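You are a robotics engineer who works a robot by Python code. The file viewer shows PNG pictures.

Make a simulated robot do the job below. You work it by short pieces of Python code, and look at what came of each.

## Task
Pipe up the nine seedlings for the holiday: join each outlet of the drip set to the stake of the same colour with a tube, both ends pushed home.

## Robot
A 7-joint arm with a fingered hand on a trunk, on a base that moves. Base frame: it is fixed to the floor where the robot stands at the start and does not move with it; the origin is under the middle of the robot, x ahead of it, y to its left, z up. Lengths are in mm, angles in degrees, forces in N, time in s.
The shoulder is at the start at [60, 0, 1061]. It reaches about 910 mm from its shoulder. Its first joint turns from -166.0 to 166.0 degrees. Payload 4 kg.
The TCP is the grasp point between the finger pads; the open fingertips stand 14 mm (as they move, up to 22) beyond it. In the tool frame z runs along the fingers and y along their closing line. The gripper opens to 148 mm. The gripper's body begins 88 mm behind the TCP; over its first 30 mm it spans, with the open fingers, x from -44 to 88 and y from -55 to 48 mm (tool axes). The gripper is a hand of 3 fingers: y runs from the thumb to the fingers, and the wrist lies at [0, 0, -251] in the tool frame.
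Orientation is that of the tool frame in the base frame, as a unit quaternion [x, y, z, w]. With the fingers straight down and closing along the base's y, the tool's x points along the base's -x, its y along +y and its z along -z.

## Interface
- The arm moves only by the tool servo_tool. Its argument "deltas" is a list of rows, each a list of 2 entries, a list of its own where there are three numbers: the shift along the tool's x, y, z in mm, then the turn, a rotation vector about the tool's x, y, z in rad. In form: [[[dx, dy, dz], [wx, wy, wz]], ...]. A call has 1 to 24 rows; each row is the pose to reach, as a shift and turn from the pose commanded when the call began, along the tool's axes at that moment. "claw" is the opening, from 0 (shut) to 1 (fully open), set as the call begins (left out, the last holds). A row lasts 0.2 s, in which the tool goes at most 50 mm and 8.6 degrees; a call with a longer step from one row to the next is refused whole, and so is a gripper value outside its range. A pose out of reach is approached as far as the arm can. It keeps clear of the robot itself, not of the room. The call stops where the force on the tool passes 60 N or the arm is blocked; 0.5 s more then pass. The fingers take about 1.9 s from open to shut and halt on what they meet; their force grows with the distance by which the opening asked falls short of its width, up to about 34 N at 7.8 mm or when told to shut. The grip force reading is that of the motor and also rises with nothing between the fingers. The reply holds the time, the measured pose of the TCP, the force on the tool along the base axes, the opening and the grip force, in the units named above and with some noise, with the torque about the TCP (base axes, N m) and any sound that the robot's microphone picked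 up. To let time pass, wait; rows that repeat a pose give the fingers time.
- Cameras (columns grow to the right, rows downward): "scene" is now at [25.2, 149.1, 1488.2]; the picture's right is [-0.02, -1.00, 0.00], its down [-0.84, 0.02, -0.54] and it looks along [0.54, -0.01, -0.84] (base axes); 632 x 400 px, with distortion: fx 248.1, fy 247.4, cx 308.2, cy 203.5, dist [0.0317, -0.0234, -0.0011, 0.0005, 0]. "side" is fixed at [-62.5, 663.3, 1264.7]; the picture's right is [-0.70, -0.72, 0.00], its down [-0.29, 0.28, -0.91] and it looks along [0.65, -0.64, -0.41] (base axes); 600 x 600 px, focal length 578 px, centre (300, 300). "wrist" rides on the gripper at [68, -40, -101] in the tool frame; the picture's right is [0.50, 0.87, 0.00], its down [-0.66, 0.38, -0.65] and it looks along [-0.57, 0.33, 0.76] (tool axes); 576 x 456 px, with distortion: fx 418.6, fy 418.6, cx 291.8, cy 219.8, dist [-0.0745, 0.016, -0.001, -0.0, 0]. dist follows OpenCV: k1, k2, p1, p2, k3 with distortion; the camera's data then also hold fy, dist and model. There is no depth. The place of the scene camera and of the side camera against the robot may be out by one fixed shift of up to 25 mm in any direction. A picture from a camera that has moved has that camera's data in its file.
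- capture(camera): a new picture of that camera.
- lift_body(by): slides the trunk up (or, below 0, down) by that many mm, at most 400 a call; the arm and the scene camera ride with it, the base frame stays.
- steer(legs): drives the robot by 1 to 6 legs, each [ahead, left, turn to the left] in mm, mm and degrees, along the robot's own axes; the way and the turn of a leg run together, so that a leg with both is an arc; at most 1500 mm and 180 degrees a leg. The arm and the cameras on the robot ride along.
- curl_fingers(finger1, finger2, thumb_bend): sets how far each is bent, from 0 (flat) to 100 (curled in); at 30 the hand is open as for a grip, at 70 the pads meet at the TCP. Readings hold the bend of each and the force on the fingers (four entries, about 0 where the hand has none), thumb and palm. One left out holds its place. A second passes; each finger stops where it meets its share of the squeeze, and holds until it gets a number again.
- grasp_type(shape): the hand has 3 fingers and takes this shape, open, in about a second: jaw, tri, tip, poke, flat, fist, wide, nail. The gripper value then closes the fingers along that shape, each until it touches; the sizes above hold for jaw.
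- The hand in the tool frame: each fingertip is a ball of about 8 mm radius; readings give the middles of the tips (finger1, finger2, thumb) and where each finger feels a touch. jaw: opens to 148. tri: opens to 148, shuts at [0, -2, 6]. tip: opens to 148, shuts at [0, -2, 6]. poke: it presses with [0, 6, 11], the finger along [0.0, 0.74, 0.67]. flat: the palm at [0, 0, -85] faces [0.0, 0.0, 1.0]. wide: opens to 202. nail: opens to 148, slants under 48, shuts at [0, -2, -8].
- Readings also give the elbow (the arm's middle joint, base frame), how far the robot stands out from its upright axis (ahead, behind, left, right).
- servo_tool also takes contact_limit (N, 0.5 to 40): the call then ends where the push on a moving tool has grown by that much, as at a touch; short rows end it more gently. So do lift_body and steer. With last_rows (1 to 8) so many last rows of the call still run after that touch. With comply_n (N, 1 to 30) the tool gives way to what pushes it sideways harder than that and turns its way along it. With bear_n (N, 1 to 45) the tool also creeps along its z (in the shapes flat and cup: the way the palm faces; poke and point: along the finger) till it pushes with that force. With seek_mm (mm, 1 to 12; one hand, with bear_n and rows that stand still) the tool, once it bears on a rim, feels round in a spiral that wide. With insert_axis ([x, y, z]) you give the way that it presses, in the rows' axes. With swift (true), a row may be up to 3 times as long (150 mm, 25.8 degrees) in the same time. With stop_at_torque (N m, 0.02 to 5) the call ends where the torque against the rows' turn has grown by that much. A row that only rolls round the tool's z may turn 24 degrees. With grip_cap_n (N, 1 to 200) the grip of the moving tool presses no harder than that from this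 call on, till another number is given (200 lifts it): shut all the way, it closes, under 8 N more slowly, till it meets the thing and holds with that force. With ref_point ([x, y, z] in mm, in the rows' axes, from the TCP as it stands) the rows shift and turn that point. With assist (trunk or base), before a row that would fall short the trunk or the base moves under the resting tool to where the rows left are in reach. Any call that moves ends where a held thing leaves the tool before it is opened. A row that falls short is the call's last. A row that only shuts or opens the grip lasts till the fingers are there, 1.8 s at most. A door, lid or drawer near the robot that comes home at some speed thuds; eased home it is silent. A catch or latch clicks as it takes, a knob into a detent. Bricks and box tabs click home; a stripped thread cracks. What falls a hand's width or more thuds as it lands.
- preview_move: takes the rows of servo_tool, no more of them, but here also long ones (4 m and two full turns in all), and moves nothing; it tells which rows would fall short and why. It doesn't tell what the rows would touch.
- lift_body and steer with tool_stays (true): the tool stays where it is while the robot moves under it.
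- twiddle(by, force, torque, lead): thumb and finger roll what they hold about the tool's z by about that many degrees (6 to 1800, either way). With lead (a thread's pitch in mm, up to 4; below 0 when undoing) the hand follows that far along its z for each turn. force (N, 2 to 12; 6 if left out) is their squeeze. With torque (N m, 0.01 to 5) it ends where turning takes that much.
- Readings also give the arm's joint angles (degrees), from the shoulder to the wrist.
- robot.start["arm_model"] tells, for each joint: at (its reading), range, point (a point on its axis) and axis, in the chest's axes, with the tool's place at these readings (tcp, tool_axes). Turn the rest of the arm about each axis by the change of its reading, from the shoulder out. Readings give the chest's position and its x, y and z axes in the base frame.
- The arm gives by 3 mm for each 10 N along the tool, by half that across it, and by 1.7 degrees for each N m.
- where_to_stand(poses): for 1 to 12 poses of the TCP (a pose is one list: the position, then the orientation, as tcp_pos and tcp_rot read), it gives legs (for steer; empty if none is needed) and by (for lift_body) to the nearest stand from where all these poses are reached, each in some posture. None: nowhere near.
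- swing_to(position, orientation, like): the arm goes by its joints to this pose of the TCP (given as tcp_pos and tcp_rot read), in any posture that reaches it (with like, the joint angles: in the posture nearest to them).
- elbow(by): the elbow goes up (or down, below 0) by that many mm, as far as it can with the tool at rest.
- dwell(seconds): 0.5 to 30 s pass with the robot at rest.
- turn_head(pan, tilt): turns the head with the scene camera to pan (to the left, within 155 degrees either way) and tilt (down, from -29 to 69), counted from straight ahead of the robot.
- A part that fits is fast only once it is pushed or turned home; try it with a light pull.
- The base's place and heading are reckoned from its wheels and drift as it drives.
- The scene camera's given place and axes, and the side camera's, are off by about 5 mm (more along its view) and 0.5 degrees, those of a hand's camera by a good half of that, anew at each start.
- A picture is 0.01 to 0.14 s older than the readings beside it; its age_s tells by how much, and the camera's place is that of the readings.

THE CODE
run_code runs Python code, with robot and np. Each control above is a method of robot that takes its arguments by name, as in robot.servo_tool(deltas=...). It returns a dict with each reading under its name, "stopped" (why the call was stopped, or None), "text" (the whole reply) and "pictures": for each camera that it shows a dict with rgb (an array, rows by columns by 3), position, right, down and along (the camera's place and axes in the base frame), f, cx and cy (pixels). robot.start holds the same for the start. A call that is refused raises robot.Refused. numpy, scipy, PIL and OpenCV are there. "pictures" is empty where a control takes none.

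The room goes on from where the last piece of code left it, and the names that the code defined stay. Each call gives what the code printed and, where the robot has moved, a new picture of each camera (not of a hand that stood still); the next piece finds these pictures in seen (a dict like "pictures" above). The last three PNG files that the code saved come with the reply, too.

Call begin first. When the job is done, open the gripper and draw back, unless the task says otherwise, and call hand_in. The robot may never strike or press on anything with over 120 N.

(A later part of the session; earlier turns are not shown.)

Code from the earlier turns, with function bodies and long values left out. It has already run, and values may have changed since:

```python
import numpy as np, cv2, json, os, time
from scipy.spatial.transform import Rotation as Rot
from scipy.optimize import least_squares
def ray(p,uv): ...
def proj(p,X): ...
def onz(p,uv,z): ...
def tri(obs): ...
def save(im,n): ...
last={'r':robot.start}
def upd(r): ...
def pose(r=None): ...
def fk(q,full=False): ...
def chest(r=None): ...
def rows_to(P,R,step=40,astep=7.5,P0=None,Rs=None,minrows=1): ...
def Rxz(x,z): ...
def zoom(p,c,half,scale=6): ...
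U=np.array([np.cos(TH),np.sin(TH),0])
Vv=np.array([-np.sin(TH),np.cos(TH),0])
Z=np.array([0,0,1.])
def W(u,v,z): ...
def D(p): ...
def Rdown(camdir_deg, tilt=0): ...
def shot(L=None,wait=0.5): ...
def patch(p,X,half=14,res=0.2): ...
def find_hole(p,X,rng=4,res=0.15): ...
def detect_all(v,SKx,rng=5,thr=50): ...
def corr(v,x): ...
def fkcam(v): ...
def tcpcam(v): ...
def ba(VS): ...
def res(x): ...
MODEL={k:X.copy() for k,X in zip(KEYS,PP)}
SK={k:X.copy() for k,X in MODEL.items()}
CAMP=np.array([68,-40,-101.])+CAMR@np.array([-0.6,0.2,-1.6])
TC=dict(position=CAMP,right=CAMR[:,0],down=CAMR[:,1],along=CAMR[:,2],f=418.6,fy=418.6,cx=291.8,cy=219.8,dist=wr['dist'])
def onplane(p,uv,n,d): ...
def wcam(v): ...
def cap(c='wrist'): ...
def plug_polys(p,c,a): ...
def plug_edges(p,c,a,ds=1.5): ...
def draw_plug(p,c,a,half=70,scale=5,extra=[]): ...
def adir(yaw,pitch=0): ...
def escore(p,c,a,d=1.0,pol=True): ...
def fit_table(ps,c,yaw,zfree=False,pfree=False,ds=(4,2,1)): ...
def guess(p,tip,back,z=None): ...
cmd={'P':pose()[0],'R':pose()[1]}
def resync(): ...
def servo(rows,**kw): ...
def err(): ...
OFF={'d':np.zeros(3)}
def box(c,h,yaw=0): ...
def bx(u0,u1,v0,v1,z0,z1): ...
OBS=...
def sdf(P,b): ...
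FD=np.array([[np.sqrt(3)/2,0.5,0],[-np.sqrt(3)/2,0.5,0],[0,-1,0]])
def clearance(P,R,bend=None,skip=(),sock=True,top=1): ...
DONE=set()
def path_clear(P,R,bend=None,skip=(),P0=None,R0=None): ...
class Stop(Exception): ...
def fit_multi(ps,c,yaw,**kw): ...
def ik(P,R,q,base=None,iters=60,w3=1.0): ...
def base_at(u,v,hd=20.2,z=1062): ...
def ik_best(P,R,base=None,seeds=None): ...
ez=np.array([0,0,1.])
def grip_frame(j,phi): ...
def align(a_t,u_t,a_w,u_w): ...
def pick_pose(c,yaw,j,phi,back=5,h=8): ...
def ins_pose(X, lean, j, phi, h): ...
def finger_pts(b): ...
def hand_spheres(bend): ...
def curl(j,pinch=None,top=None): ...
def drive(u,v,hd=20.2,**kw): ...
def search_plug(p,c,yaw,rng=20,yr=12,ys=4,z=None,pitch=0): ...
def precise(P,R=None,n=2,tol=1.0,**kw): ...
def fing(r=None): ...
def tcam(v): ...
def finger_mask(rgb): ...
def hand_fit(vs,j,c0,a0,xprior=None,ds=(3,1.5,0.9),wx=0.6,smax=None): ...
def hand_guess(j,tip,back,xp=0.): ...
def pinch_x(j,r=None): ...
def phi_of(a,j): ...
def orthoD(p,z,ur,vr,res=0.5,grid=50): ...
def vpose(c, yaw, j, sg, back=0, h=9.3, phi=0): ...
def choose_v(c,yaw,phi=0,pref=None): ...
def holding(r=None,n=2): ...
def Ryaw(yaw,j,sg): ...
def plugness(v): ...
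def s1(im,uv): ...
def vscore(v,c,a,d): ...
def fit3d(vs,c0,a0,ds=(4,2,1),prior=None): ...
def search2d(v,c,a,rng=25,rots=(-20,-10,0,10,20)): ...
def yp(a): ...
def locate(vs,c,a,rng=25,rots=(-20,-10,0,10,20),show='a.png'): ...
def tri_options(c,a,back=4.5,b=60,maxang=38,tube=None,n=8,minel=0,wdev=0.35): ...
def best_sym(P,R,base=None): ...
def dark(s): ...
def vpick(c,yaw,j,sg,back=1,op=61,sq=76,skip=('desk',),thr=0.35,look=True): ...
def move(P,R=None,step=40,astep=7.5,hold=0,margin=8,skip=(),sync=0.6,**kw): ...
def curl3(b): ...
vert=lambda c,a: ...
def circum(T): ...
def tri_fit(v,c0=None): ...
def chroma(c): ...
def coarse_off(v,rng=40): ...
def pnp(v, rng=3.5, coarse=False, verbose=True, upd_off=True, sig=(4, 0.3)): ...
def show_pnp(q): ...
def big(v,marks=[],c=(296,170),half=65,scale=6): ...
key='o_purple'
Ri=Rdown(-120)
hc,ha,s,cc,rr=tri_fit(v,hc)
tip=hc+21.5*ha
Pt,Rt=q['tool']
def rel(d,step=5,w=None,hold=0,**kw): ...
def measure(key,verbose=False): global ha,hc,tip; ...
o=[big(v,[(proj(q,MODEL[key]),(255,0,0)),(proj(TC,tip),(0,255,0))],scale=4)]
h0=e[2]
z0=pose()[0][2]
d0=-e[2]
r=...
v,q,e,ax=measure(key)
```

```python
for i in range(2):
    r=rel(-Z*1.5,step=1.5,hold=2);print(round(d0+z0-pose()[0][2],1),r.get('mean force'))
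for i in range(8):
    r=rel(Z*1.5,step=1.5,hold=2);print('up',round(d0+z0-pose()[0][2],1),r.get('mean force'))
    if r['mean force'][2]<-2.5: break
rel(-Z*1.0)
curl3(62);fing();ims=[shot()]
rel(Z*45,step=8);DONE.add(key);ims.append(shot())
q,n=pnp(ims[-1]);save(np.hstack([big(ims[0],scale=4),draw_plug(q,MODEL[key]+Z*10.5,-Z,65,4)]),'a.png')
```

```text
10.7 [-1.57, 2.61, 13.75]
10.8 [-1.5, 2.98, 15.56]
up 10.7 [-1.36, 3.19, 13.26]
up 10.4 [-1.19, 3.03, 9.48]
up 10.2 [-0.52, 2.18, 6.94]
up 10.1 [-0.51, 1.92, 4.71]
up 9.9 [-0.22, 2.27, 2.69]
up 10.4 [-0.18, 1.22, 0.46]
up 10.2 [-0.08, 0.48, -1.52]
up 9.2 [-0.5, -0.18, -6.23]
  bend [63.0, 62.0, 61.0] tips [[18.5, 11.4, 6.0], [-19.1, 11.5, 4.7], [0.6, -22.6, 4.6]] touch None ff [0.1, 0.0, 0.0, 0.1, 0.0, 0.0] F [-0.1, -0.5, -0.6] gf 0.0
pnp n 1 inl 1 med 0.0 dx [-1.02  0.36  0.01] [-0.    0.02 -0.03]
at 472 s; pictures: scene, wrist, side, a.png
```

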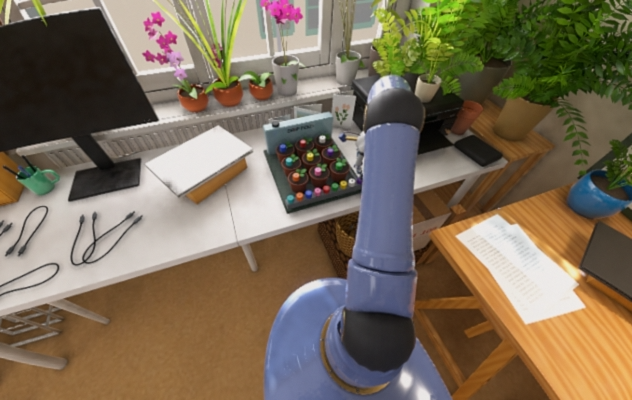

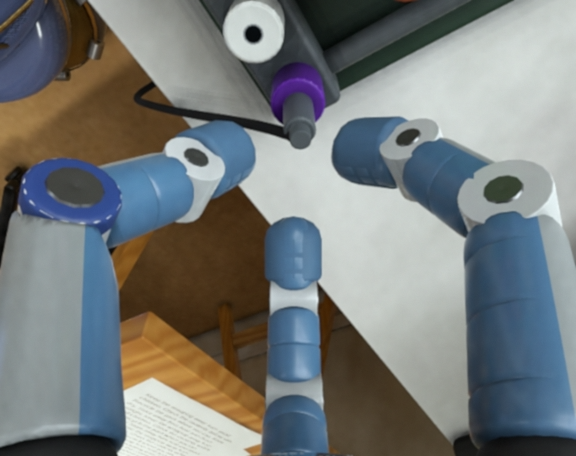

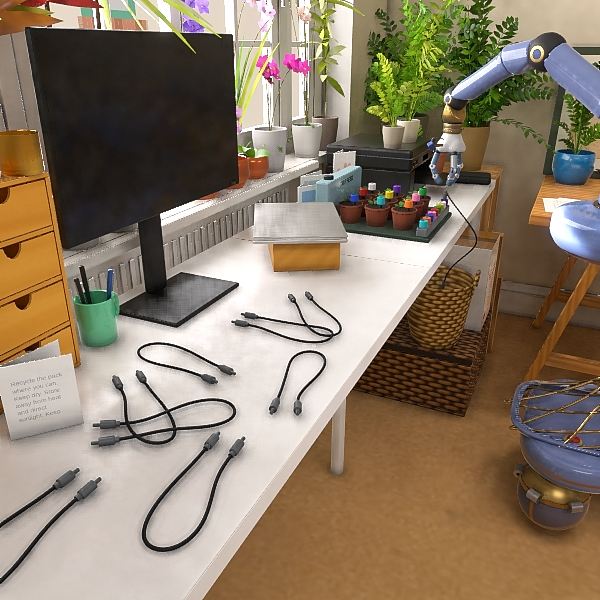

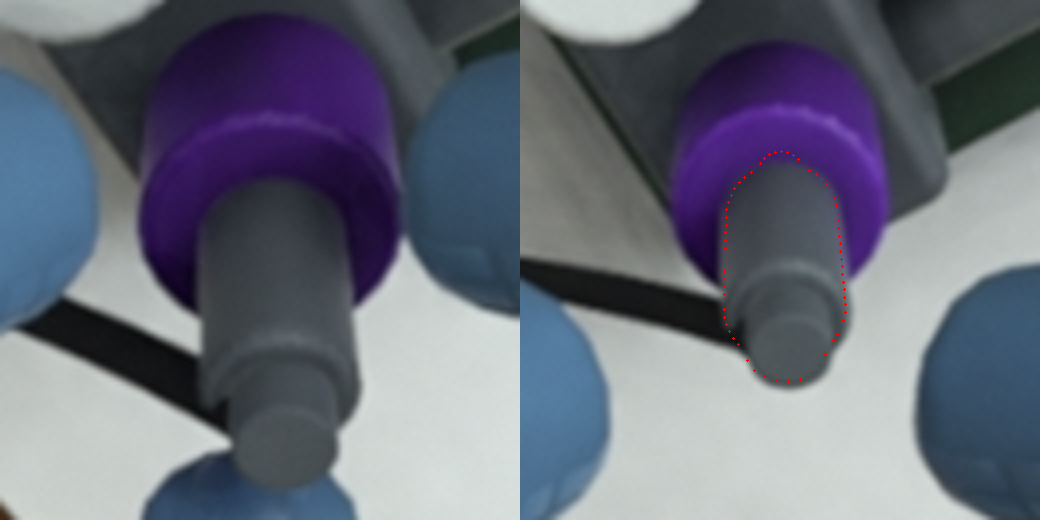

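```python
def Rtilt(camdir,tilt,toward=0):
    # tool z tilted from straight down toward desk-angle 'toward'
    return Rot.from_rotvec(np.cross(-Z,adir(toward))*np.radians(tilt))*Rdown(camdir)
print(D(Rtilt(60,35).apply(ez)))
curl3(50)
move(W(480,-1150,900),Rdown(-60));move(W(400,-1130,860),Rtilt(-60,15))
P=W(400,-1160,680);R=Rtilt(-60,35);print(clearance(P,R),robot.preview_move(deltas=rows_to(P,R)[-1:])['text'])
move(W(390,-1140,780),Rtilt(-60,25));move(P,R);va=shot();print(last['r']['joint angles'])
```

```text
[ 0.57 -0.   -0.82]
(23.0, 'desk', 'f1_2') every row is in reach
fingertips at the last pose, as now bent (base frame): [[784.0, -903.0, 687.0], [811.0, -976.0, 686.0], [746.0, -959.0, 648.0]]
[69.7, 63.7, 27.6, 127.4, -11.6, -27.1, -49.8]
at 479 s; pictures: scene, wrist, side
```

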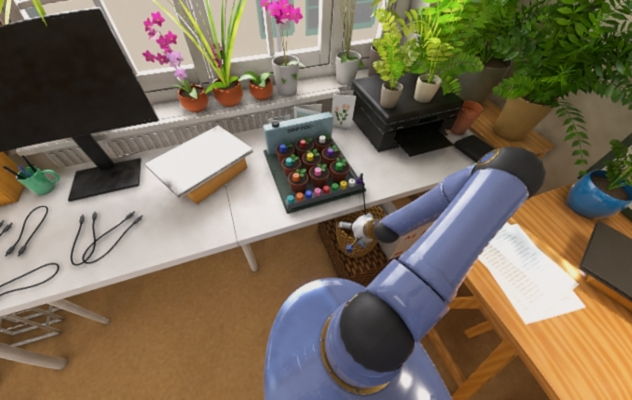

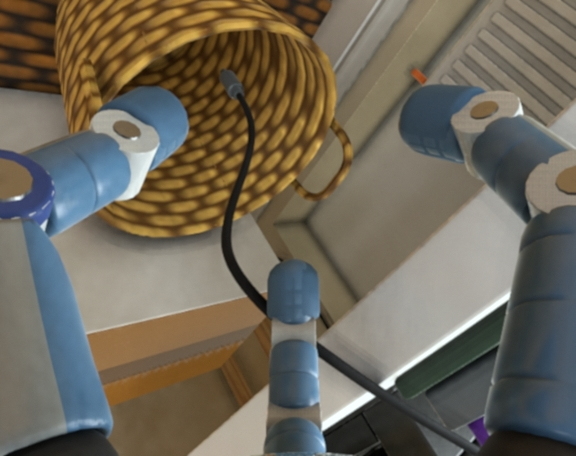

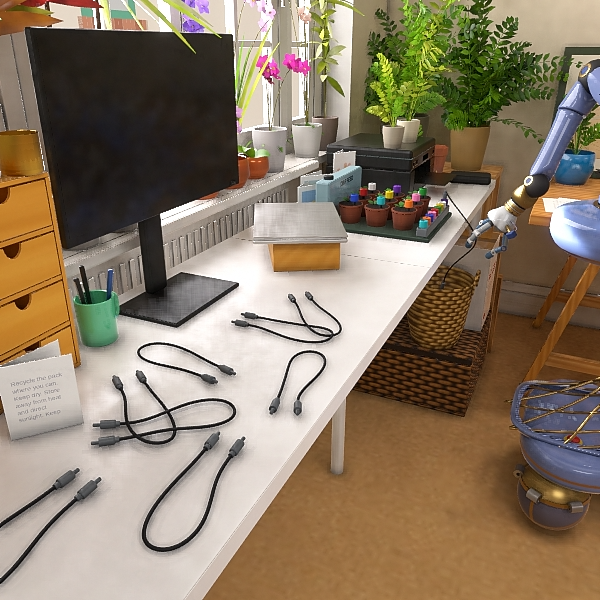

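```python
print(D(tri([(va,(229,83)),(seen['side'],(441,285))])[0]),last['r']['elbow'])
move(W(400,-1090,620),Rtilt(-60,35));vb=shot();print(last['r']['joint angles'],D(last['r']['elbow']))
save(np.hstack([va['rgb'],vb['rgb']]),'a.png')
```

```text
[  519.19 -1234.94   491.61] [563.6, -1115.2, 1179.1]
[60.7, 75.2, 26.0, 126.8, -6.5, -40.2, -52.5] [  196.07 -1231.66  1110.4 ]
at 481 s; pictures: scene, wrist, side, a.png
```

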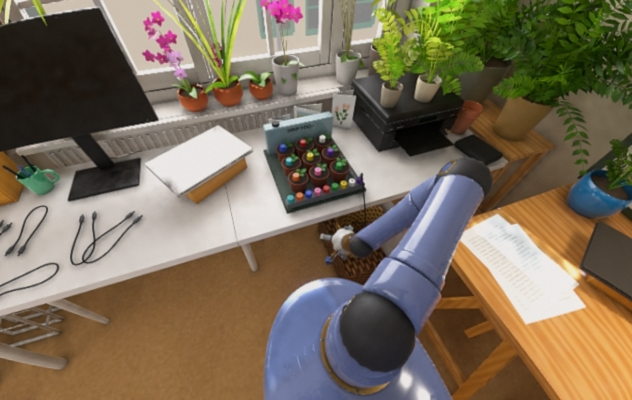

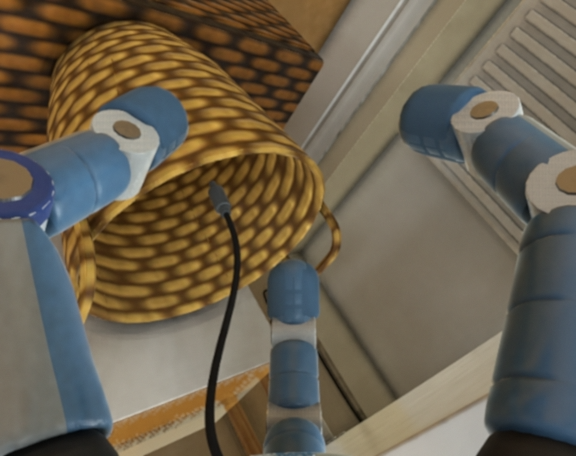

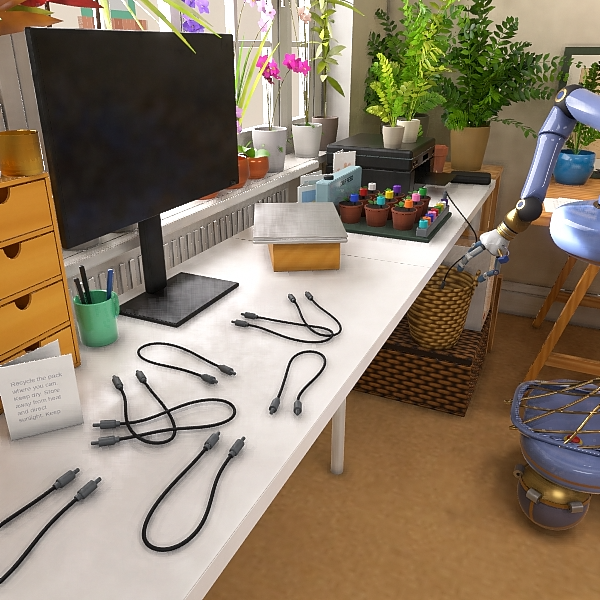

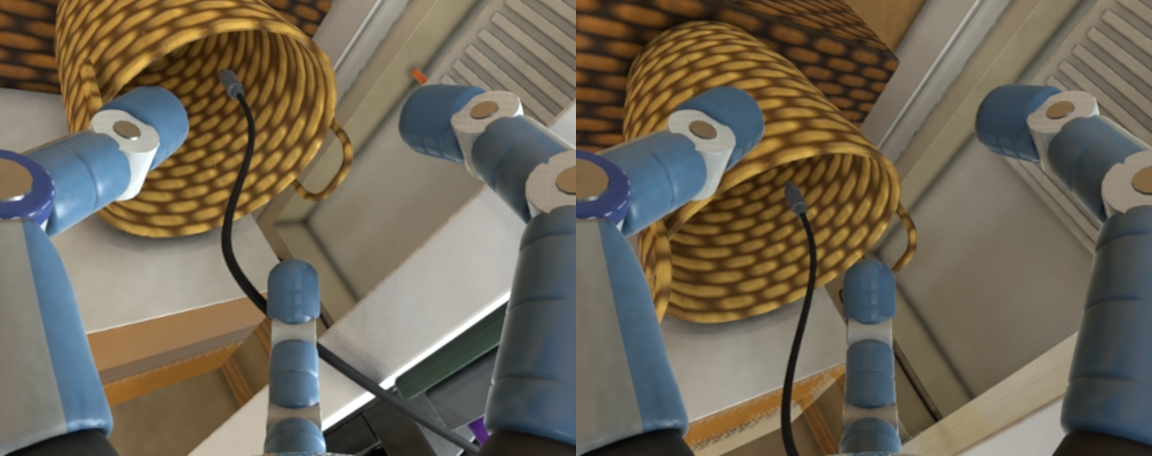

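```python
c0,e=tri([(va,(229,82)),(vb,(219,198))]);print(D(c0),e)
c,a,s=fit3d([va,vb],c0,-Z);print(D(c),yp(a),s)
rimA=[(250,20),(200,25),(150,52),(315,62),(333,100),(320,160),(280,200),(170,234),(125,228)]
rimB=[(270,145),(220,152),(160,180),(110,215),(315,175),(318,205),(270,265),(190,310),(140,320),(100,315)]
def rr_(x): return np.concatenate([np.linalg.norm(D(onz(v,p,x[2]))[:,:2]-x[:2],axis=1)-x[3] for v,p in ((va,rimA),(vb,rimB))])
s_=least_squares(rr_,[540,-1300,480,110]);print(s_.x,np.abs(s_.fun).mean())
print('handle',D(tri([(va,(88,62)),(vb,(72,228))])[0]),'rear handle',D(tri([(va,(348,160)),(vb,(337,238))])[0]),'box corner',D(tri([(va,(86,334)),(vb,(108,424))])[0]))
tubeA=[(241,100),(251,128),(243,170),(229,215),(228,250),(245,288)]
save(np.hstack([draw_plug(w,c,a,40,5) for w in (va,vb)]),'a.png')
```

```text
[  501.75 -1226.32   496.04] [array([-0.1, -0. ]), array([0.1, 0. ])]
[  501.29 -1226.02   498.79] [-36.9 -62.9] 0.36350664496421814
[  540.04 -1306.07   486.09   127.89] 5.081105519144036
handle [  384.02 -1214.34   526.09] rear handle [  683.14 -1280.37   514.8 ] box corner [  427.85 -1434.85   576.73]
at 481 s; pictures: a.png
```

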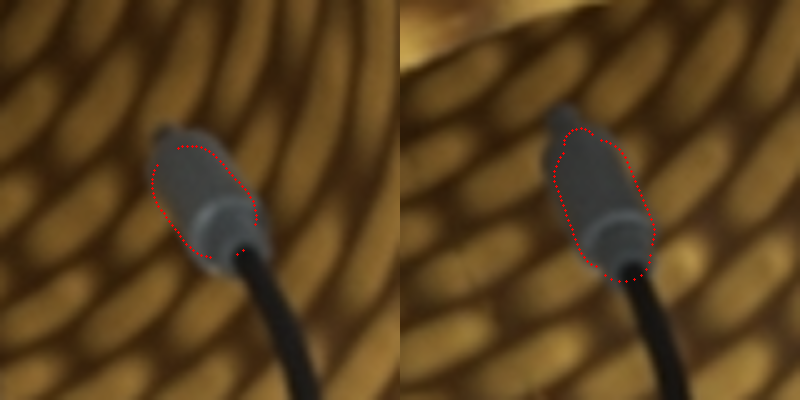

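```python
def dens(pl,n=12):
    pl=np.array(pl,float);return np.concatenate([np.linspace(a,b,n,endpoint=False) for a,b in zip(pl[:-1],pl[1:])]+[pl[-1:]])
def curve3d(v1,p1,v2,p2):
    q2=dens(p2);r2=ray(v2,q2);out=[]
    for p in p1:
        r1=ray(v1,p);n=np.cross(r1,r2);d=np.abs((v2['position']-v1['position'])@n.T)/np.linalg.norm(n,axis=1);k=d.argmin()
        if d[k]<2: out.append(tri([(v1,p),(v2,q2[k])])[0])
    return np.array(out)
TB=curve3d(vb,[(228,217),(236,245),(237,275),(228,315),(215,365),(209,410),(213,450)],va,[(239,96),(250,118),(250,145),(240,182),(228,220),(227,248),(240,280),(265,308)])
print(D(TB))
tail=tri([(va,(238,94)),(vb,(226,213))])[0];pin=tri([(va,(223,70)),(vb,(212,181))])[0];a=(pin-tail)/np.linalg.norm(pin-tail);print(D(tail),D(pin),yp(a))
c,a,s=fit3d([va,vb],tail+a*17.5,a,ds=(1.5,1));print(D(c),yp(a),s)
save(np.hstack([draw_plug(w,c,a,40,5) for w in (va,vb)]),'a.png')
```

```text
[[  497.46 -1223.5    518.4 ]
 [  483.22 -1215.8    549.99]
 [  459.2  -1201.59   581.37]
 [  416.12 -1168.93   618.88]
 [  386.88 -1148.16   644.52]
 [  373.46 -1139.3    659.36]
 [  366.01 -1133.78   670.02]]
[  499.87 -1225.23   512.99] [  507.46 -1228.71   474.68] [-24.6 -77.7]
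[  501.96 -1226.53   497.91] [-37.1 -62.9] 0.36862263083457947
at 481 s; pictures: a.png
```

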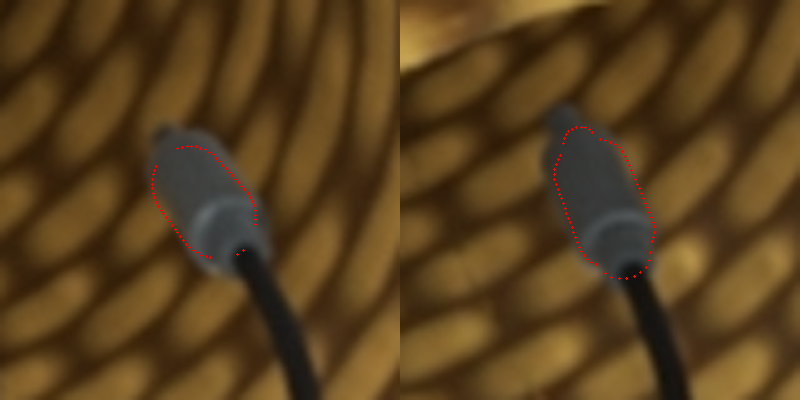

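```python
TB=np.array([onplane(vb,p,Vv,-1227) for p in dens([(228,217),(236,245),(237,275),(228,315),(215,365),(209,410),(213,450)],3)]);print(D(TB[::3]))
a=(pin-tail)/np.linalg.norm(pin-tail);c=tail+a*17.5
def basket_d(X):
    r=np.hypot(X[:,0]-540,X[:,1]+1306);d=np.hypot(r-128,np.maximum(X[:,2]-490,0))-7
    return np.minimum(d,sdf(X,bx(385,425,-1350,-1245,470,540)))
OBS['cardbox']=bx(425,800,-1750,-1430,300,585);OBS['wicker']=bx(390,820,-1750,-1200,0,300)
_clear0=clearance
def clearance(P,R,bend=None,skip=(),sock=True,top=1):
    out=_clear0(P,R,bend,skip,sock,top=50);bend=last['r']['bend'] if bend is None else bend
    if 'basket' not in skip:
        S,N=hand_spheres(bend);X=D(P+R.apply(S[:,:3])-OFF['d']);d=basket_d(X)-S[:,3];out.append((round(float(d.min()),1),'basket',N[d.argmin()]))
    out.sort();return out[0] if top==1 else out[:top]
def hang_options(c,a,tube,back=4.5,b=60,maxang=45,n=8,wdev=0.5):
    out=[];S,N=hand_spheres([b]*3);S=np.vstack([S,[[0,0,-225,50]]]);X=c-a*back
    keep=[i for i,nm in enumerate(N+['w']) if nm!='cam'];S=S[keep]
    e1=np.cross(a,U);e1/=np.linalg.norm(e1);e2=np.cross(a,e1)
    for dev in np.arange(0,maxang+0.1,5):
        for az in np.radians(np.arange(0,360,15)) if dev else [0]:
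            z=a*np.cos(np.radians(dev))+np.sin(np.radians(dev))*(e1*np.cos(az)+e2*np.sin(az))
            if z@U<0.2: continue
            Rb=Rxz(e1,z)
            for ro in range(0,120,15):
                R=Rb*Rot.from_euler('z',ro,degrees=True);P=X-R.apply(6*ez)
                Xs=P+R.apply(S[:,:3]);Xd=D(Xs-OFF['d'])
                cl=(sdf(Xd,OBS['desk'])-S[:,3]).min();cb=(basket_d(Xd)-S[:,3]).min()
                ct=(np.linalg.norm(Xs[:,None]-tube[None],axis=2)-S[:,3:4]).min()-2
                out.append((min(cl,15)+min(cb,10)+min(ct,6)*0.7-wdev*dev,round(float(cl),1),round(float(cb),1),round(float(ct),1),float(dev),yp(z),P,R))
    out.sort(key=lambda t:-t[0]);return out[:n]
opts=hang_options(c,a,TB)
for o in opts: print(round(o[0],1),o[1:6])
```

```text
[[  500.47 -1227.     515.49]
 [  493.39 -1227.     542.31]
 [  480.6  -1227.     567.02]
 [  458.78 -1227.     593.69]
 [  435.4  -1227.     620.64]
 [  420.88 -1227.     641.77]
 [  414.01 -1227.     660.  ]]
6.0 (13.5, 10.9, 3.6, 40.0, array([ 46.7, -47.5]))
4.7 (13.5, 7.0, 12.8, 40.0, array([ 46.7, -47.5]))
1.9 (13.5, 4.2, 12.8, 40.0, array([ 46.7, -47.5]))
1.4 (43.4, 2.5, 5.6, 40.0, array([ 33.5, -44.6]))
1.3 (43.4, 2.5, 5.6, 40.0, array([ 33.5, -44.6]))
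1.2 (13.5, 3.5, 10.8, 40.0, array([ 46.7, -47.5]))
0.4 (43.4, 1.5, 5.6, 40.0, array([ 33.5, -44.6]))
-0.4 (13.5, 2.0, 6.8, 40.0, array([ 46.7, -47.5]))
at 481 s; pictures: none, as the robot has not moved
```

```python
sh=W(0,200,0)
o2=hang_options(c+sh,a,TB+sh,n=12)
for o in o2: print(round(o[0],1),o[1:6])
def arm_clear(q,base):
    cpos,Rc=base;p,Rm,pts,axs=fk(q,True);el,wr_=cpos+Rc@pts[3],cpos+Rc@pts[5];sh_=cpos+Rc@pts[1]
    X=np.vstack([np.linspace(el,wr_,12),np.linspace(sh_,el,8)]);Xd=D(X-OFF['d'])
    d=min((round(float((sdf(Xd,OBS[k])-52).min())),k) for k in OBS)
    L=(X[:12]-cpos)@Rc;dome=float((np.hypot(np.maximum(np.hypot(L[:,0],L[:,1])-235,0),L[:,2]+235)-55-52).min())
    return d,round(dome)
for o in (opts[0],):
  for bu,bv in [(-36,-949),(-100,-1000),(0,-1000)]:
    b=base_at(bu,bv,z=900)
    for k in range(3):
        Rk=o[7]*Rot.from_euler('z',120*k,degrees=True);s_=ik_best(o[6],Rk,b)
        if s_: print(bu,bv,k,s_[0],arm_clear(s_[0][1],b),clearance(o[6],Rk,[60]*3))
```

```text
14.2 (22.4, 121.5, 6.3, 30.0, array([-39.4, -48.2]))
14.2 (22.4, 125.4, 6.3, 30.0, array([-39.4, -48.2]))
14.2 (22.4, 130.5, 6.3, 30.0, array([-39.4, -48.2]))
14.2 (22.4, 119.1, 6.3, 30.0, array([-39.4, -48.2]))
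11.7 (38.2, 122.1, 12.7, 35.0, array([-40.2, -43.3]))
11.7 (38.2, 125.8, 8.9, 35.0, array([-40.2, -43.3]))
11.7 (38.2, 119.3, 8.6, 35.0, array([-40.2, -43.3]))
11.7 (38.2, 119.9, 14.9, 35.0, array([-40.2, -43.3]))
11.4 (56.4, 120.2, 5.5, 35.0, array([-28.4, -42.7]))
11.4 (56.4, 118.5, 5.5, 35.0, array([-28.4, -42.7]))
11.4 (56.4, 117.2, 5.5, 35.0, array([-28.4, -42.7]))
11.4 (56.4, 117.8, 5.5, 35.0, array([-28.4, -42.7]))
-36 -949 0 (41.0, array([ 49.,  77.,   2.,  71.,  55.,  53., 107.])) ((12, 'desk'), 177) (-8.8, 'o_purple', 'f2_2')
-36 -949 1 (40.0, array([  39.,   78.,  -15.,   71., -108.,  -62.,   41.])) ((14, 'desk'), 177) (-8.8, 'o_purple', 'f1_2')
-36 -949 2 (41.0, array([ 50.,  77.,   2.,  71.,  54.,  53., -13.])) ((19, 'desk'), 176) (-8.8, 'o_purple', 'f0_2')
-100 -1000 0 (40.0, array([ 40.,  78.,   1.,  67.,  59.,  50., 112.])) ((10, 'desk'), 184) (-8.8, 'o_purple', 'f2_2')
-100 -1000 1 (39.0, array([  32.,   79.,  -14.,   67., -105.,  -59.,   48.])) ((14, 'desk'), 183) (-8.8, 'o_purple', 'f1_2')
-100 -1000 2 (40.0, array([41., 78.,  2., 67., 58., 50., -7.])) ((12, 'desk'), 184) (-8.8, 'o_purple', 'f0_2')
0 -1000 0 (47.0, array([52., 71.,  6., 89., 60., 44., 96.])) ((16, 'desk'), 155) (-8.8, 'o_purple', 'f2_2')
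0 -1000 1 (47.0, array([  38.,   71.,  -13.,   89., -103.,  -57.,   29.])) ((14, 'desk'), 160) (-8.8, 'o_purple', 'f1_2')
0 -1000 2 (48.0, array([ 50.,  70.,   3.,  89.,  62.,  46., -25.])) ((14, 'desk'), 160) (-8.8, 'o_purple', 'f0_2')
at 481 s; pictures: none, as the robot has not moved
```

```python
def clearance(P,R,bend=None,skip=(),sock=True,top=1):
    bend=last['r']['bend'] if bend is None else bend
    S,N=hand_spheres(bend);X=D(P+R.apply(S[:,:3])-OFF['d']);out=[]
    for k,b in OBS.items():
        if k in skip: continue
        d=sdf(X,b)-S[:,3];out.append((round(float(d.min()),1),k,N[d.argmin()]))
    if 'basket' not in skip:
        d=basket_d(X)-S[:,3];out.append((round(float(d.min()),1),'basket',N[d.argmin()]))
    for k,c in MODEL.items():
        if k in skip: continue
        q=X-D(c);rr=np.hypot(q[:,0],q[:,1]);lo=np.maximum(-q[:,2]-30,0)
        d=np.hypot(np.maximum(rr-12,0),np.maximum(q[:,2],0)+lo)
        if k in DONE: d=np.minimum(d,np.hypot(np.maximum(rr-6,0),np.maximum(q[:,2]-28,0)+lo))
        d=d-S[:,3];out.append((round(float(d.min()),1),k,N[d.argmin()]))
    out.sort();return out[0] if top==1 else out[:top]
move(W(385,-1100,720),Rtilt(-60,25));move(W(390,-1120,880),Rtilt(-30,5))
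upd(robot.curl_fingers(finger1=66,finger2=42,thumb_bend=66));fing()
O=OFF['d']
move(W(408,-1265,880)+O,Rdown(0));move(W(408,-1265,754)+O,Rdown(0),step=20,margin=2);ims=[cap()]
move(W(408,-1070,754)+O,Rdown(0),step=10,margin=2);ims.append(shot());s1_=cap('side')
move(W(408,-1085,850)+O,Rdown(0),step=15,margin=2);ims.append(shot(wait=2));s2_=cap('side')
save(np.hstack([w['rgb'] for w in ims[:2]]),'a.png');save(np.hstack([zoom(s,(455,250),(50,70),5) for s in (s1_,s2_)]),'b.png')
```

```text
bend [59.0, 42.0, 65.0] tips [[23.2, 13.1, 7.5], [-51.2, 30.7, 6.0], [0.2, -17.3, 5.7]] touch None ff [0.0, 0.0, 0.1, 0.1, 0.0, 0.0] F [0.2, 0.4, 0.5] gf 0.0
at 498 s; pictures: scene, wrist, side, a.png, b.png
```

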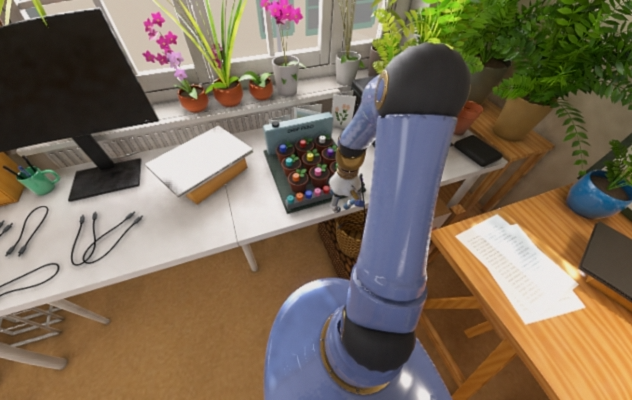

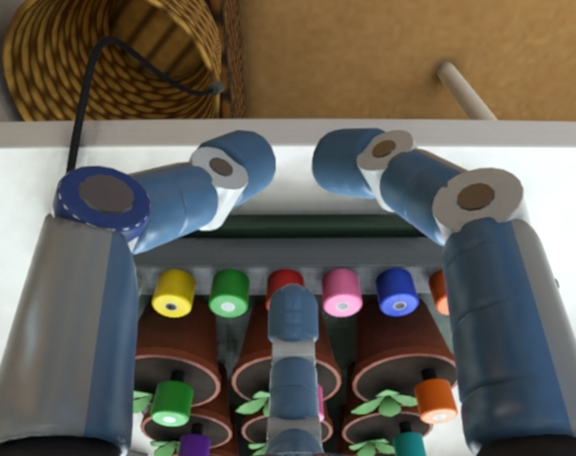

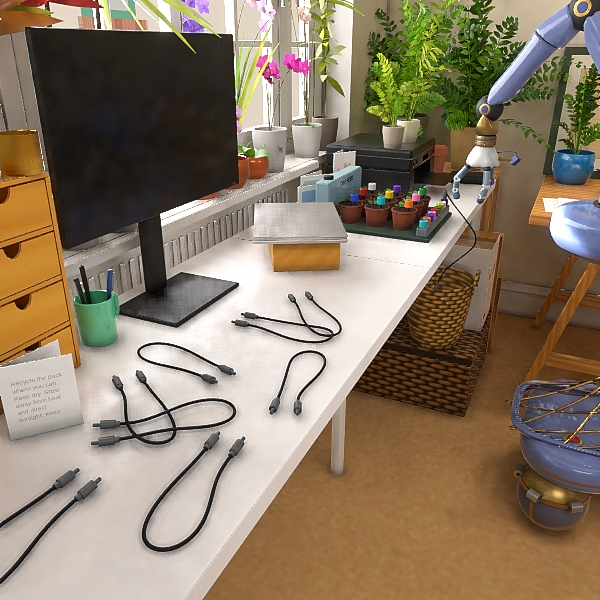

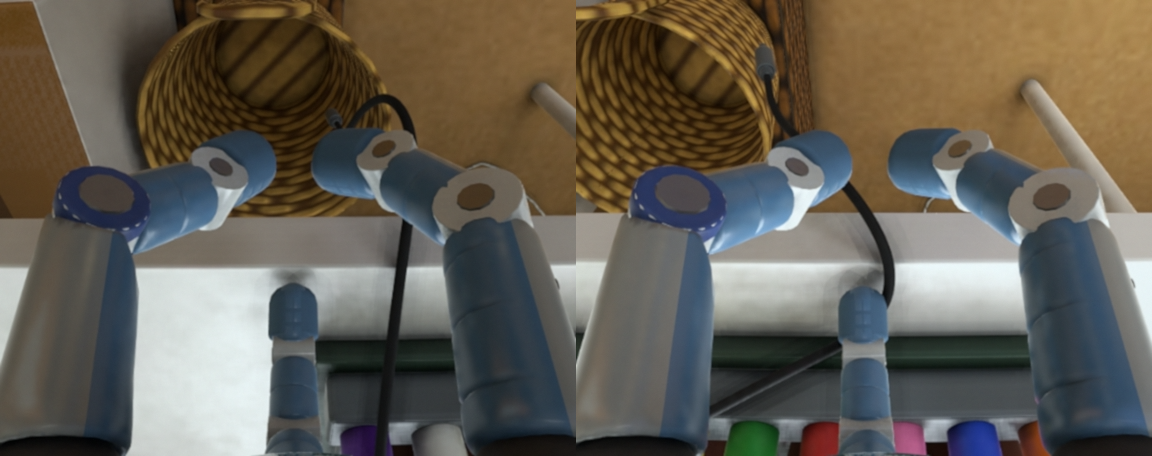

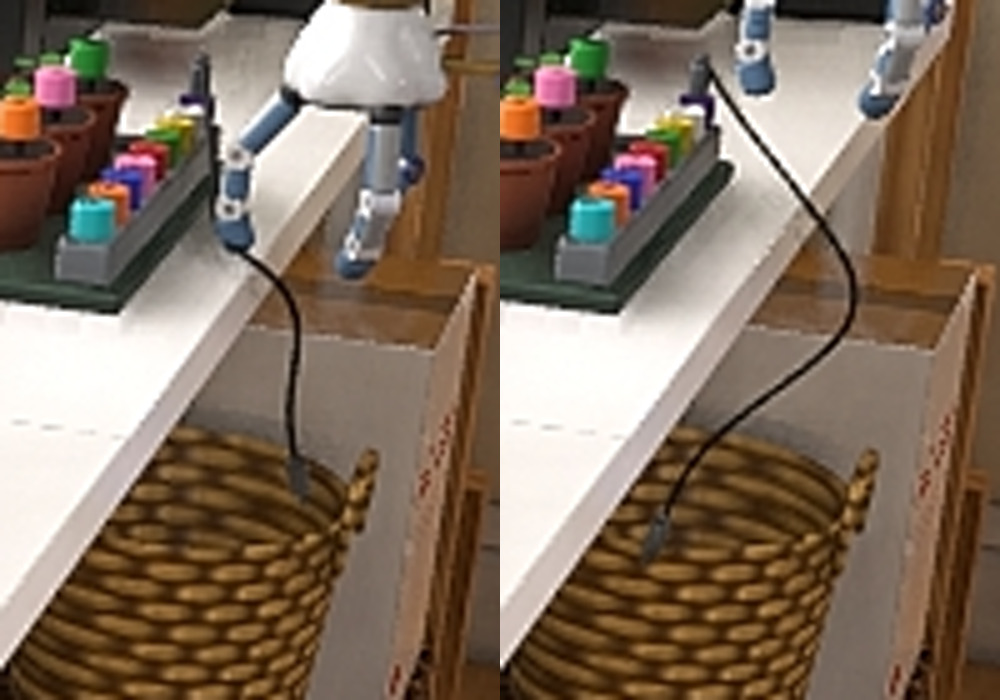

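```python
v0=ims[-1];c0=tri([(v0,(216,89)),(s2_,(436,288))])[0];print(D(c0))
for o in o2[:4]:
    print([ (np.round(D(o[7].apply(f)),2)) for f in FD])
def Rz_roll(zdir,topdir,j):
    # finger j points toward topdir
    return align(ez,FD[j],zdir,topdir)
zd=adir(-40,-48);b=base_at(-36,-949,19.9,1060)
Rg0=o2[0][7]
for k in range(3):
    Rk=Rg0*Rot.from_euler('z',120*k,degrees=True);P=W(480,-1170,520)-zd*70
    print(k,ik_best(P,Rk,b)[:2],D(Rk.apply(CAMP)),clearance(P,Rk,[55]*3))
```

```text
[  523.96 -1171.09   508.98]
[array([-0.59, -0.81,  0.05]), array([-0.25,  0.76, -0.6 ]), array([0.84, 0.05, 0.55])]
[array([-0.73, -0.68, -0.12]), array([-0.03,  0.86, -0.51]), array([ 0.76, -0.19,  0.63])]
[array([-0.82, -0.5 , -0.29]), array([ 0.19,  0.9 , -0.38]), array([ 0.63, -0.41,  0.66])]
[array([-0.45,  0.6 , -0.66]), array([0.86, 0.28, 0.43]), array([-0.4 , -0.89,  0.22])]
0 [(33.0, array([ 40.,  85.,  21., 113.,  18., -62., 123.])), (33.0, array([ 40.,  85.,  21., 113.,  18., -62., 123.]))] [-31.76 -16.65 124.72] (15.6, 'desk', 'cam')
1 [(34.0, array([  9.,  80.,  -6., 113.,  18., -51., -80.])), (34.0, array([ 13.,  80.,  -3., 113.,  19., -52., -85.]))] [-119.53   38.17   33.11] (29.5, 'desk', 'palm')
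2 [(34.0, array([ 35.,  83.,  17., 113.,  19., -60.,   9.])), (34.0, array([ -5.,  83., -18., 113.,  15., -47.,  59.]))] [ -6.68 108.28  71.21] (29.5, 'desk', 'palm')
at 498 s; pictures: none, as the robot has not moved
```

```python
curl3(52)
Rg=o2[1][7]*Rot.from_euler('z',120,degrees=True);zd=Rg.apply(ez)
Rm=Rot.concatenate([Rg,Rdown(0)]).mean()
move(W(390,-1060,760),Rm);P1=W(505,-1165,520)-zd*110+Vv*25;print(D(P1),clearance(P1,Rg))
move(W(390,-1060,660),Rg);move(P1,Rg,step=25);va=shot();print(last['r']['joint angles'])
move(P1+zd*25+Vv*15,Rg*Rot.from_euler('z',55,degrees=True),step=25);vb=shot();print(last['r']['joint angles'])
save(np.hstack([va['rgb'],vb['rgb']]),'a.png')
```

```text
[  448.4  -1093.5    602.06] (13.1, 'desk', 'palm')
Traceback (most recent call last):
  File "code76", line 6, in <module>
    move(W(390,-1060,660),Rg);move(P1,Rg,step=25);va=shot();print(last['r']['joint angles'])
                              ~~~~^^^^^^^^^^^^^^^
  File "code51", line 28, in move
    if c[0]<margin and c[0]<clearance(cmd['P'],cmd['R'],skip=skip)[0]-0.5: raise Stop('clearance %s'%(c,))
                                                                           ^^^^^^^^^^^^^^^^^^^^^^^^^^^^^^^
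Stop: clearance (4.0, 'desk', 'f1_0')
at 502 s; pictures: scene, wrist, side
```

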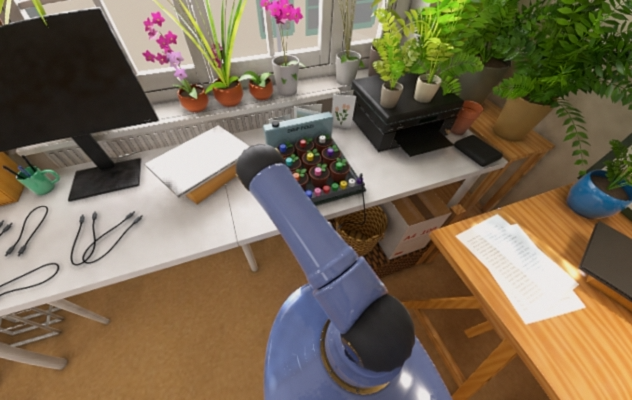

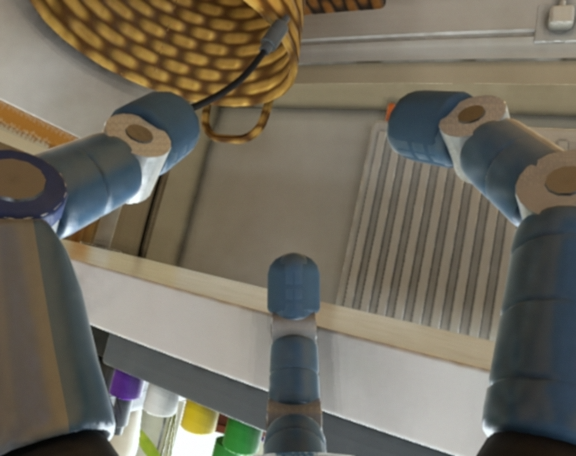

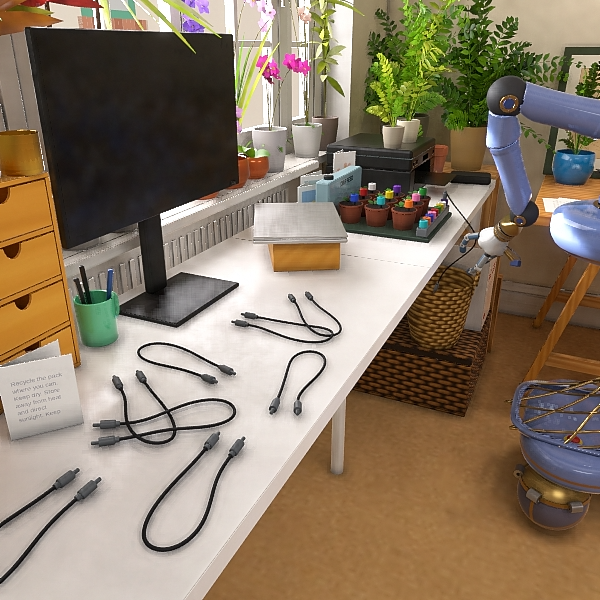

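```python
vr=shot()
move(W(395,-1060,590),Rg,step=25);vr2=shot()
P1=W(505,-1165,520)-zd*100+Vv*25-Z*15;move(P1,Rg,step=25);va=shot();print(last['r']['joint angles'],clearance(P1,Rg))
move(P1+zd*25+Vv*15,Rg*Rot.from_euler('z',-55,degrees=True),step=25);vb=shot();print(last['r']['joint angles'])
save(np.hstack([vr2['rgb'],va['rgb']]),'a.png')
```

```text
[-13.4, 82.0, -18.6, 113.6, 21.1, -43.5, -44.5] (17.4, 'desk', 'palm')
[-31.0, 94.0, -32.8, 107.2, 13.5, -33.9, -70.1]
at 508 s; pictures: scene, wrist, side, a.png
```

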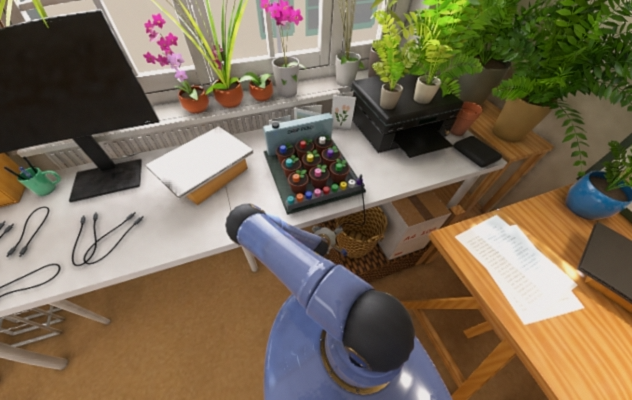

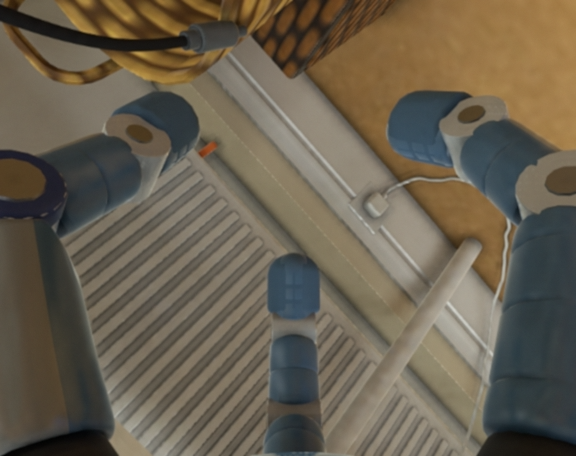

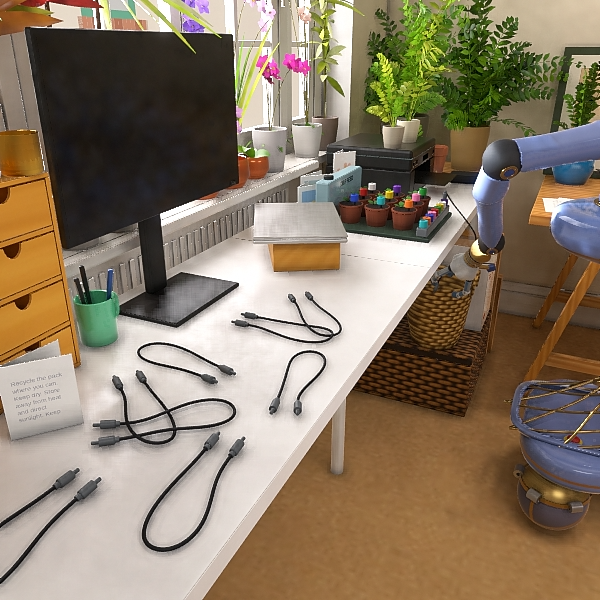

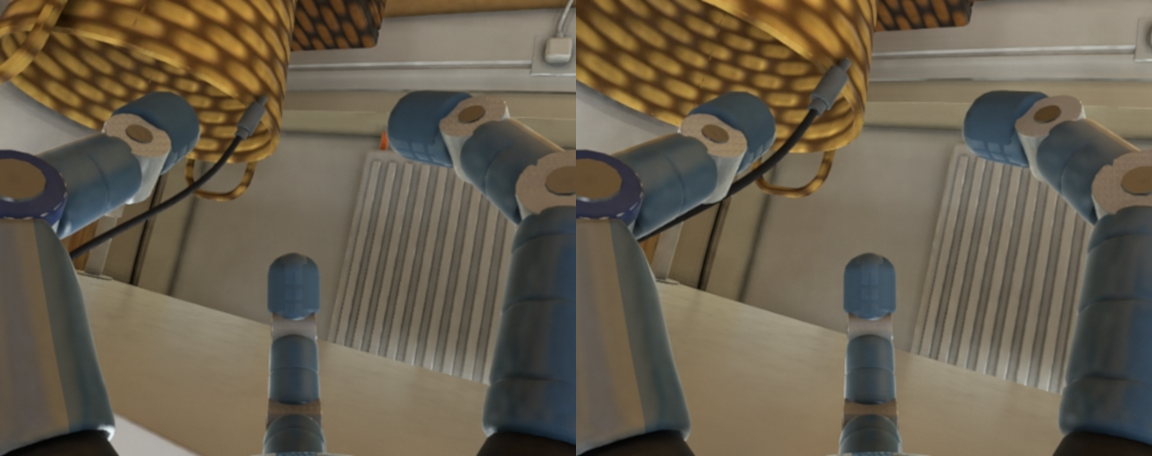

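```python
def plugness(v):
    if 'pl2' not in v:
        f=cv2.GaussianBlur(v['rgb'].astype('f4'),(0,0),0.7);r,g,b=f[...,0],f[...,1],f[...,2];m=f.mean(2)+1e-3
        rb=(b-r)/(m+15);gg=(g-(r+b)/2)/(m+15)
        v['pl2']=(np.exp(-((rb+0.01)/0.27)**4-(gg/0.10)**4)/(1+np.exp((m-135)/8))/(1+np.exp((34-m)/4))).astype('f4')
    return v['pl2']
VS3=[vr2,va,vb]
tail,e1=tri(list(zip(VS3,[(242,137),(816-576,110),(187,41)])));pin,e2=tri(list(zip(VS3,[(263,99),(846-576,61),(243,30)])))
a=(pin-tail)/np.linalg.norm(pin-tail);print(D(tail),D(pin),yp(a),e1,e2)
c,a,s=fit3d(VS3,tail+a*17.5,a,ds=(2,1));print(D(c),yp(a),s)
TB=curve3d(vb,dens([(180,42),(130,45),(80,38),(30,22),(2,12)],2),va,[(240,112),(222,142),(190,170),(150,196),(100,220),(60,240)]);print(D(TB))
print(arm_clear(last['r']['joint angles'],chest()))
save(np.hstack([draw_plug(w,c,a,50,4) for w in VS3]),'a.png')
```

```text
[  508.63 -1169.89   523.38] [  515.12 -1164.48   490.88] [ 39.8 -75.4] [array([-1.3, -1.3]), array([0.9, 1.1]), array([0.1, 1.2])] [array([-0.3, -1.2]), array([-0.2,  1.7]), array([0.5, 0.5])]
[  512.59 -1168.54   507.92] [ 11.1 -69.4] 0.5228001475334167
[[  511.58 -1172.99   524.02]
 [  517.82 -1180.95   530.25]
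 [  514.15 -1183.62   541.96]
 [  507.02 -1185.81   552.86]
 [  503.52 -1189.68   561.04]
 [  503.05 -1196.53   566.61]
 [  501.04 -1202.04   572.56]
 [  509.79 -1212.53   572.32]
 [  509.84 -1216.65   575.2 ]]
((57, 'desk'), 30)
at 508 s; pictures: a.png
```

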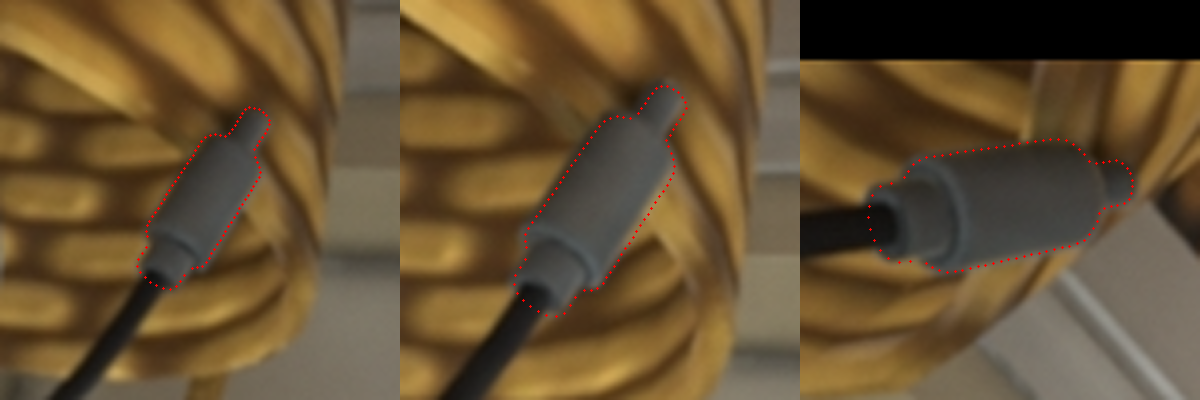

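```python
tail=c-a*17.5
TB=np.array([onplane(va,p,np.cross(Z,adir(25)),np.cross(Z,adir(25))@tail) for p in dens([(240,112),(222,142),(190,170),(150,196),(100,220),(60,240)],3)]);print(D(TB[::3]))
def basket_d(X):
    r=np.hypot(X[:,0]-540,X[:,1]+1303);d=np.hypot(r-127,np.maximum(X[:,2]-494,0))-6
    return np.minimum(d,sdf(X,bx(385,425,-1350,-1245,470,540)))
print(basket_d(D(np.array([c+a*s for s in (-10,0,10,20)])-OFF['d'])))
o3=hang_options(c,a,TB,n=10,b=61,back=5)
for o in o3: print(round(o[0],1),o[1:6],[D(o[7].apply(f)) for f in FD])
```

```text
[[  507.35 -1169.36   524.51]
 [  502.43 -1171.65   543.6 ]
 [  491.11 -1176.93   563.19]
 [  477.29 -1183.38   581.19]
 [  461.04 -1190.95   597.58]
 [  449.46 -1196.35   609.57]]
[19.71 11.73  6.04  5.4 ]
14.2 (54.3, 10.3, 10.6, 30.0, array([-15.9, -42.8])) [array([-0.5 ,  0.53, -0.68]), array([0.68, 0.44, 0.58]), array([-0.18, -0.98,  0.1 ])]
14.2 (36.5, 11.9, 7.3, 30.0, array([-25.7, -45.6])) [array([-0.52,  0.52, -0.68]), array([0.76, 0.43, 0.49]), array([-0.24, -0.95,  0.19])]
14.0 (39.1, 10.2, 2.1, 25.0, array([-13.6, -47.6])) [array([-0.57,  0.53, -0.62]), array([0.71, 0.45, 0.54]), array([-0.14, -0.99,  0.09])]
13.5 (24.4, 6.8, 9.5, 25.0, array([-22.4, -50.1])) [array([-0.42,  0.72, -0.55]), array([0.8 , 0.21, 0.56]), array([-0.38, -0.92, -0.  ])]
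13.4 (24.4, 11.6, 1.2, 25.0, array([-22.4, -50.1])) [array([-0.59,  0.52, -0.62]), array([0.77, 0.45, 0.45]), array([-0.19, -0.97,  0.16])]
11.7 (69.3, 10.3, 13.0, 35.0, array([-18. , -38.1])) [array([-0.43,  0.53, -0.73]), array([0.65, 0.44, 0.62]), array([-0.22, -0.97,  0.11])]
11.7 (49.0, 11.7, 13.5, 35.0, array([-28.4, -41. ])) [array([-0.45,  0.51, -0.73]), array([0.74, 0.42, 0.52]), array([-0.29, -0.93,  0.21])]
11.0 (36.5, 6.8, 13.5, 30.0, array([-25.7, -45.6])) [array([-0.35,  0.71, -0.61]), array([0.78, 0.2 , 0.6 ]), array([-0.42, -0.91,  0.01])]
11.0 (23.9, 10.0, -5.6, 20.0, array([-10.8, -52.2])) [array([-0.63,  0.53, -0.56]), array([0.74, 0.46, 0.5 ]), array([-0.1 , -0.99,  0.06])]
10.9 (21.1, 9.2, 14.0, 35.0, array([-39. , -44.8])) [array([-0.32,  0.66, -0.67]), array([0.83, 0.19, 0.53]), array([-0.5 , -0.85,  0.14])]
at 508 s; pictures: none, as the robot has not moved
```

```python
Pg,Rb=o3[1][6],o3[1][7];zd=Rb.apply(ez)
PL=np.vstack([TB,[c+a*s for s in np.arange(-15,22,4)]])
def obj_clear(P,R,b,pts,rad):
    S,N=hand_spheres([b]*3);Xs=P+R.apply(S[:,:3]);return float(((np.linalg.norm(Xs[:,None]-pts[None],axis=2)-S[:,3:4])-rad).min())
rad=np.r_[np.full(len(TB),2.),[4,5,6,6,6,6,6,3,3,3]]
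for k in range(3):
    Rk=Rb*Rot.from_euler('z',120*k,degrees=True);print(k,round(np.degrees((Rg.inv()*Rk).magnitude())),D(Rk.apply(CAMP)),clearance(Pg,Rk,[60]*3,top=2),[round(obj_clear(Pg-zd*s,Rk,60,PL,rad)) for s in (60,45,30,20,10,0)])
Rg2=min([Rb*Rot.from_euler('z',120*k,degrees=True) for k in range(3)],key=lambda R:(Rg.inv()*R).magnitude())
curl3(60)
move(Pg-zd*70,Rg2,step=20);precise(Pg-zd*30,Rg2,step=10,margin=3);vc=shot();print(last['r']['joint angles'],arm_clear(last['r']['joint angles'],chest()))
save(draw_plug(vc,c,a,70,5),'a.png')
```

```text
0 38 [-124.87   -4.68   35.02] [(13.0, 'basket', 'f2_2'), (37.1, 'desk', 'cuff')] [11, 8, 8, 7, 8, 7]
1 84 [-46.43 106.99  56.9 ] [(13.0, 'basket', 'f1_2'), (37.1, 'desk', 'cuff')] [11, 8, 8, 7, 8, 7]
2 157 [-22.27  -9.34 127.5 ] [(13.0, 'basket', 'f0_2'), (37.1, 'desk', 'cuff')] [11, 8, 8, 7, 8, 7]
[-10.4, 97.1, -30.6, 99.0, 2.4, -49.5, -58.8] ((62, 'desk'), 40)
at 513 s; pictures: scene, wrist, side, a.png
```

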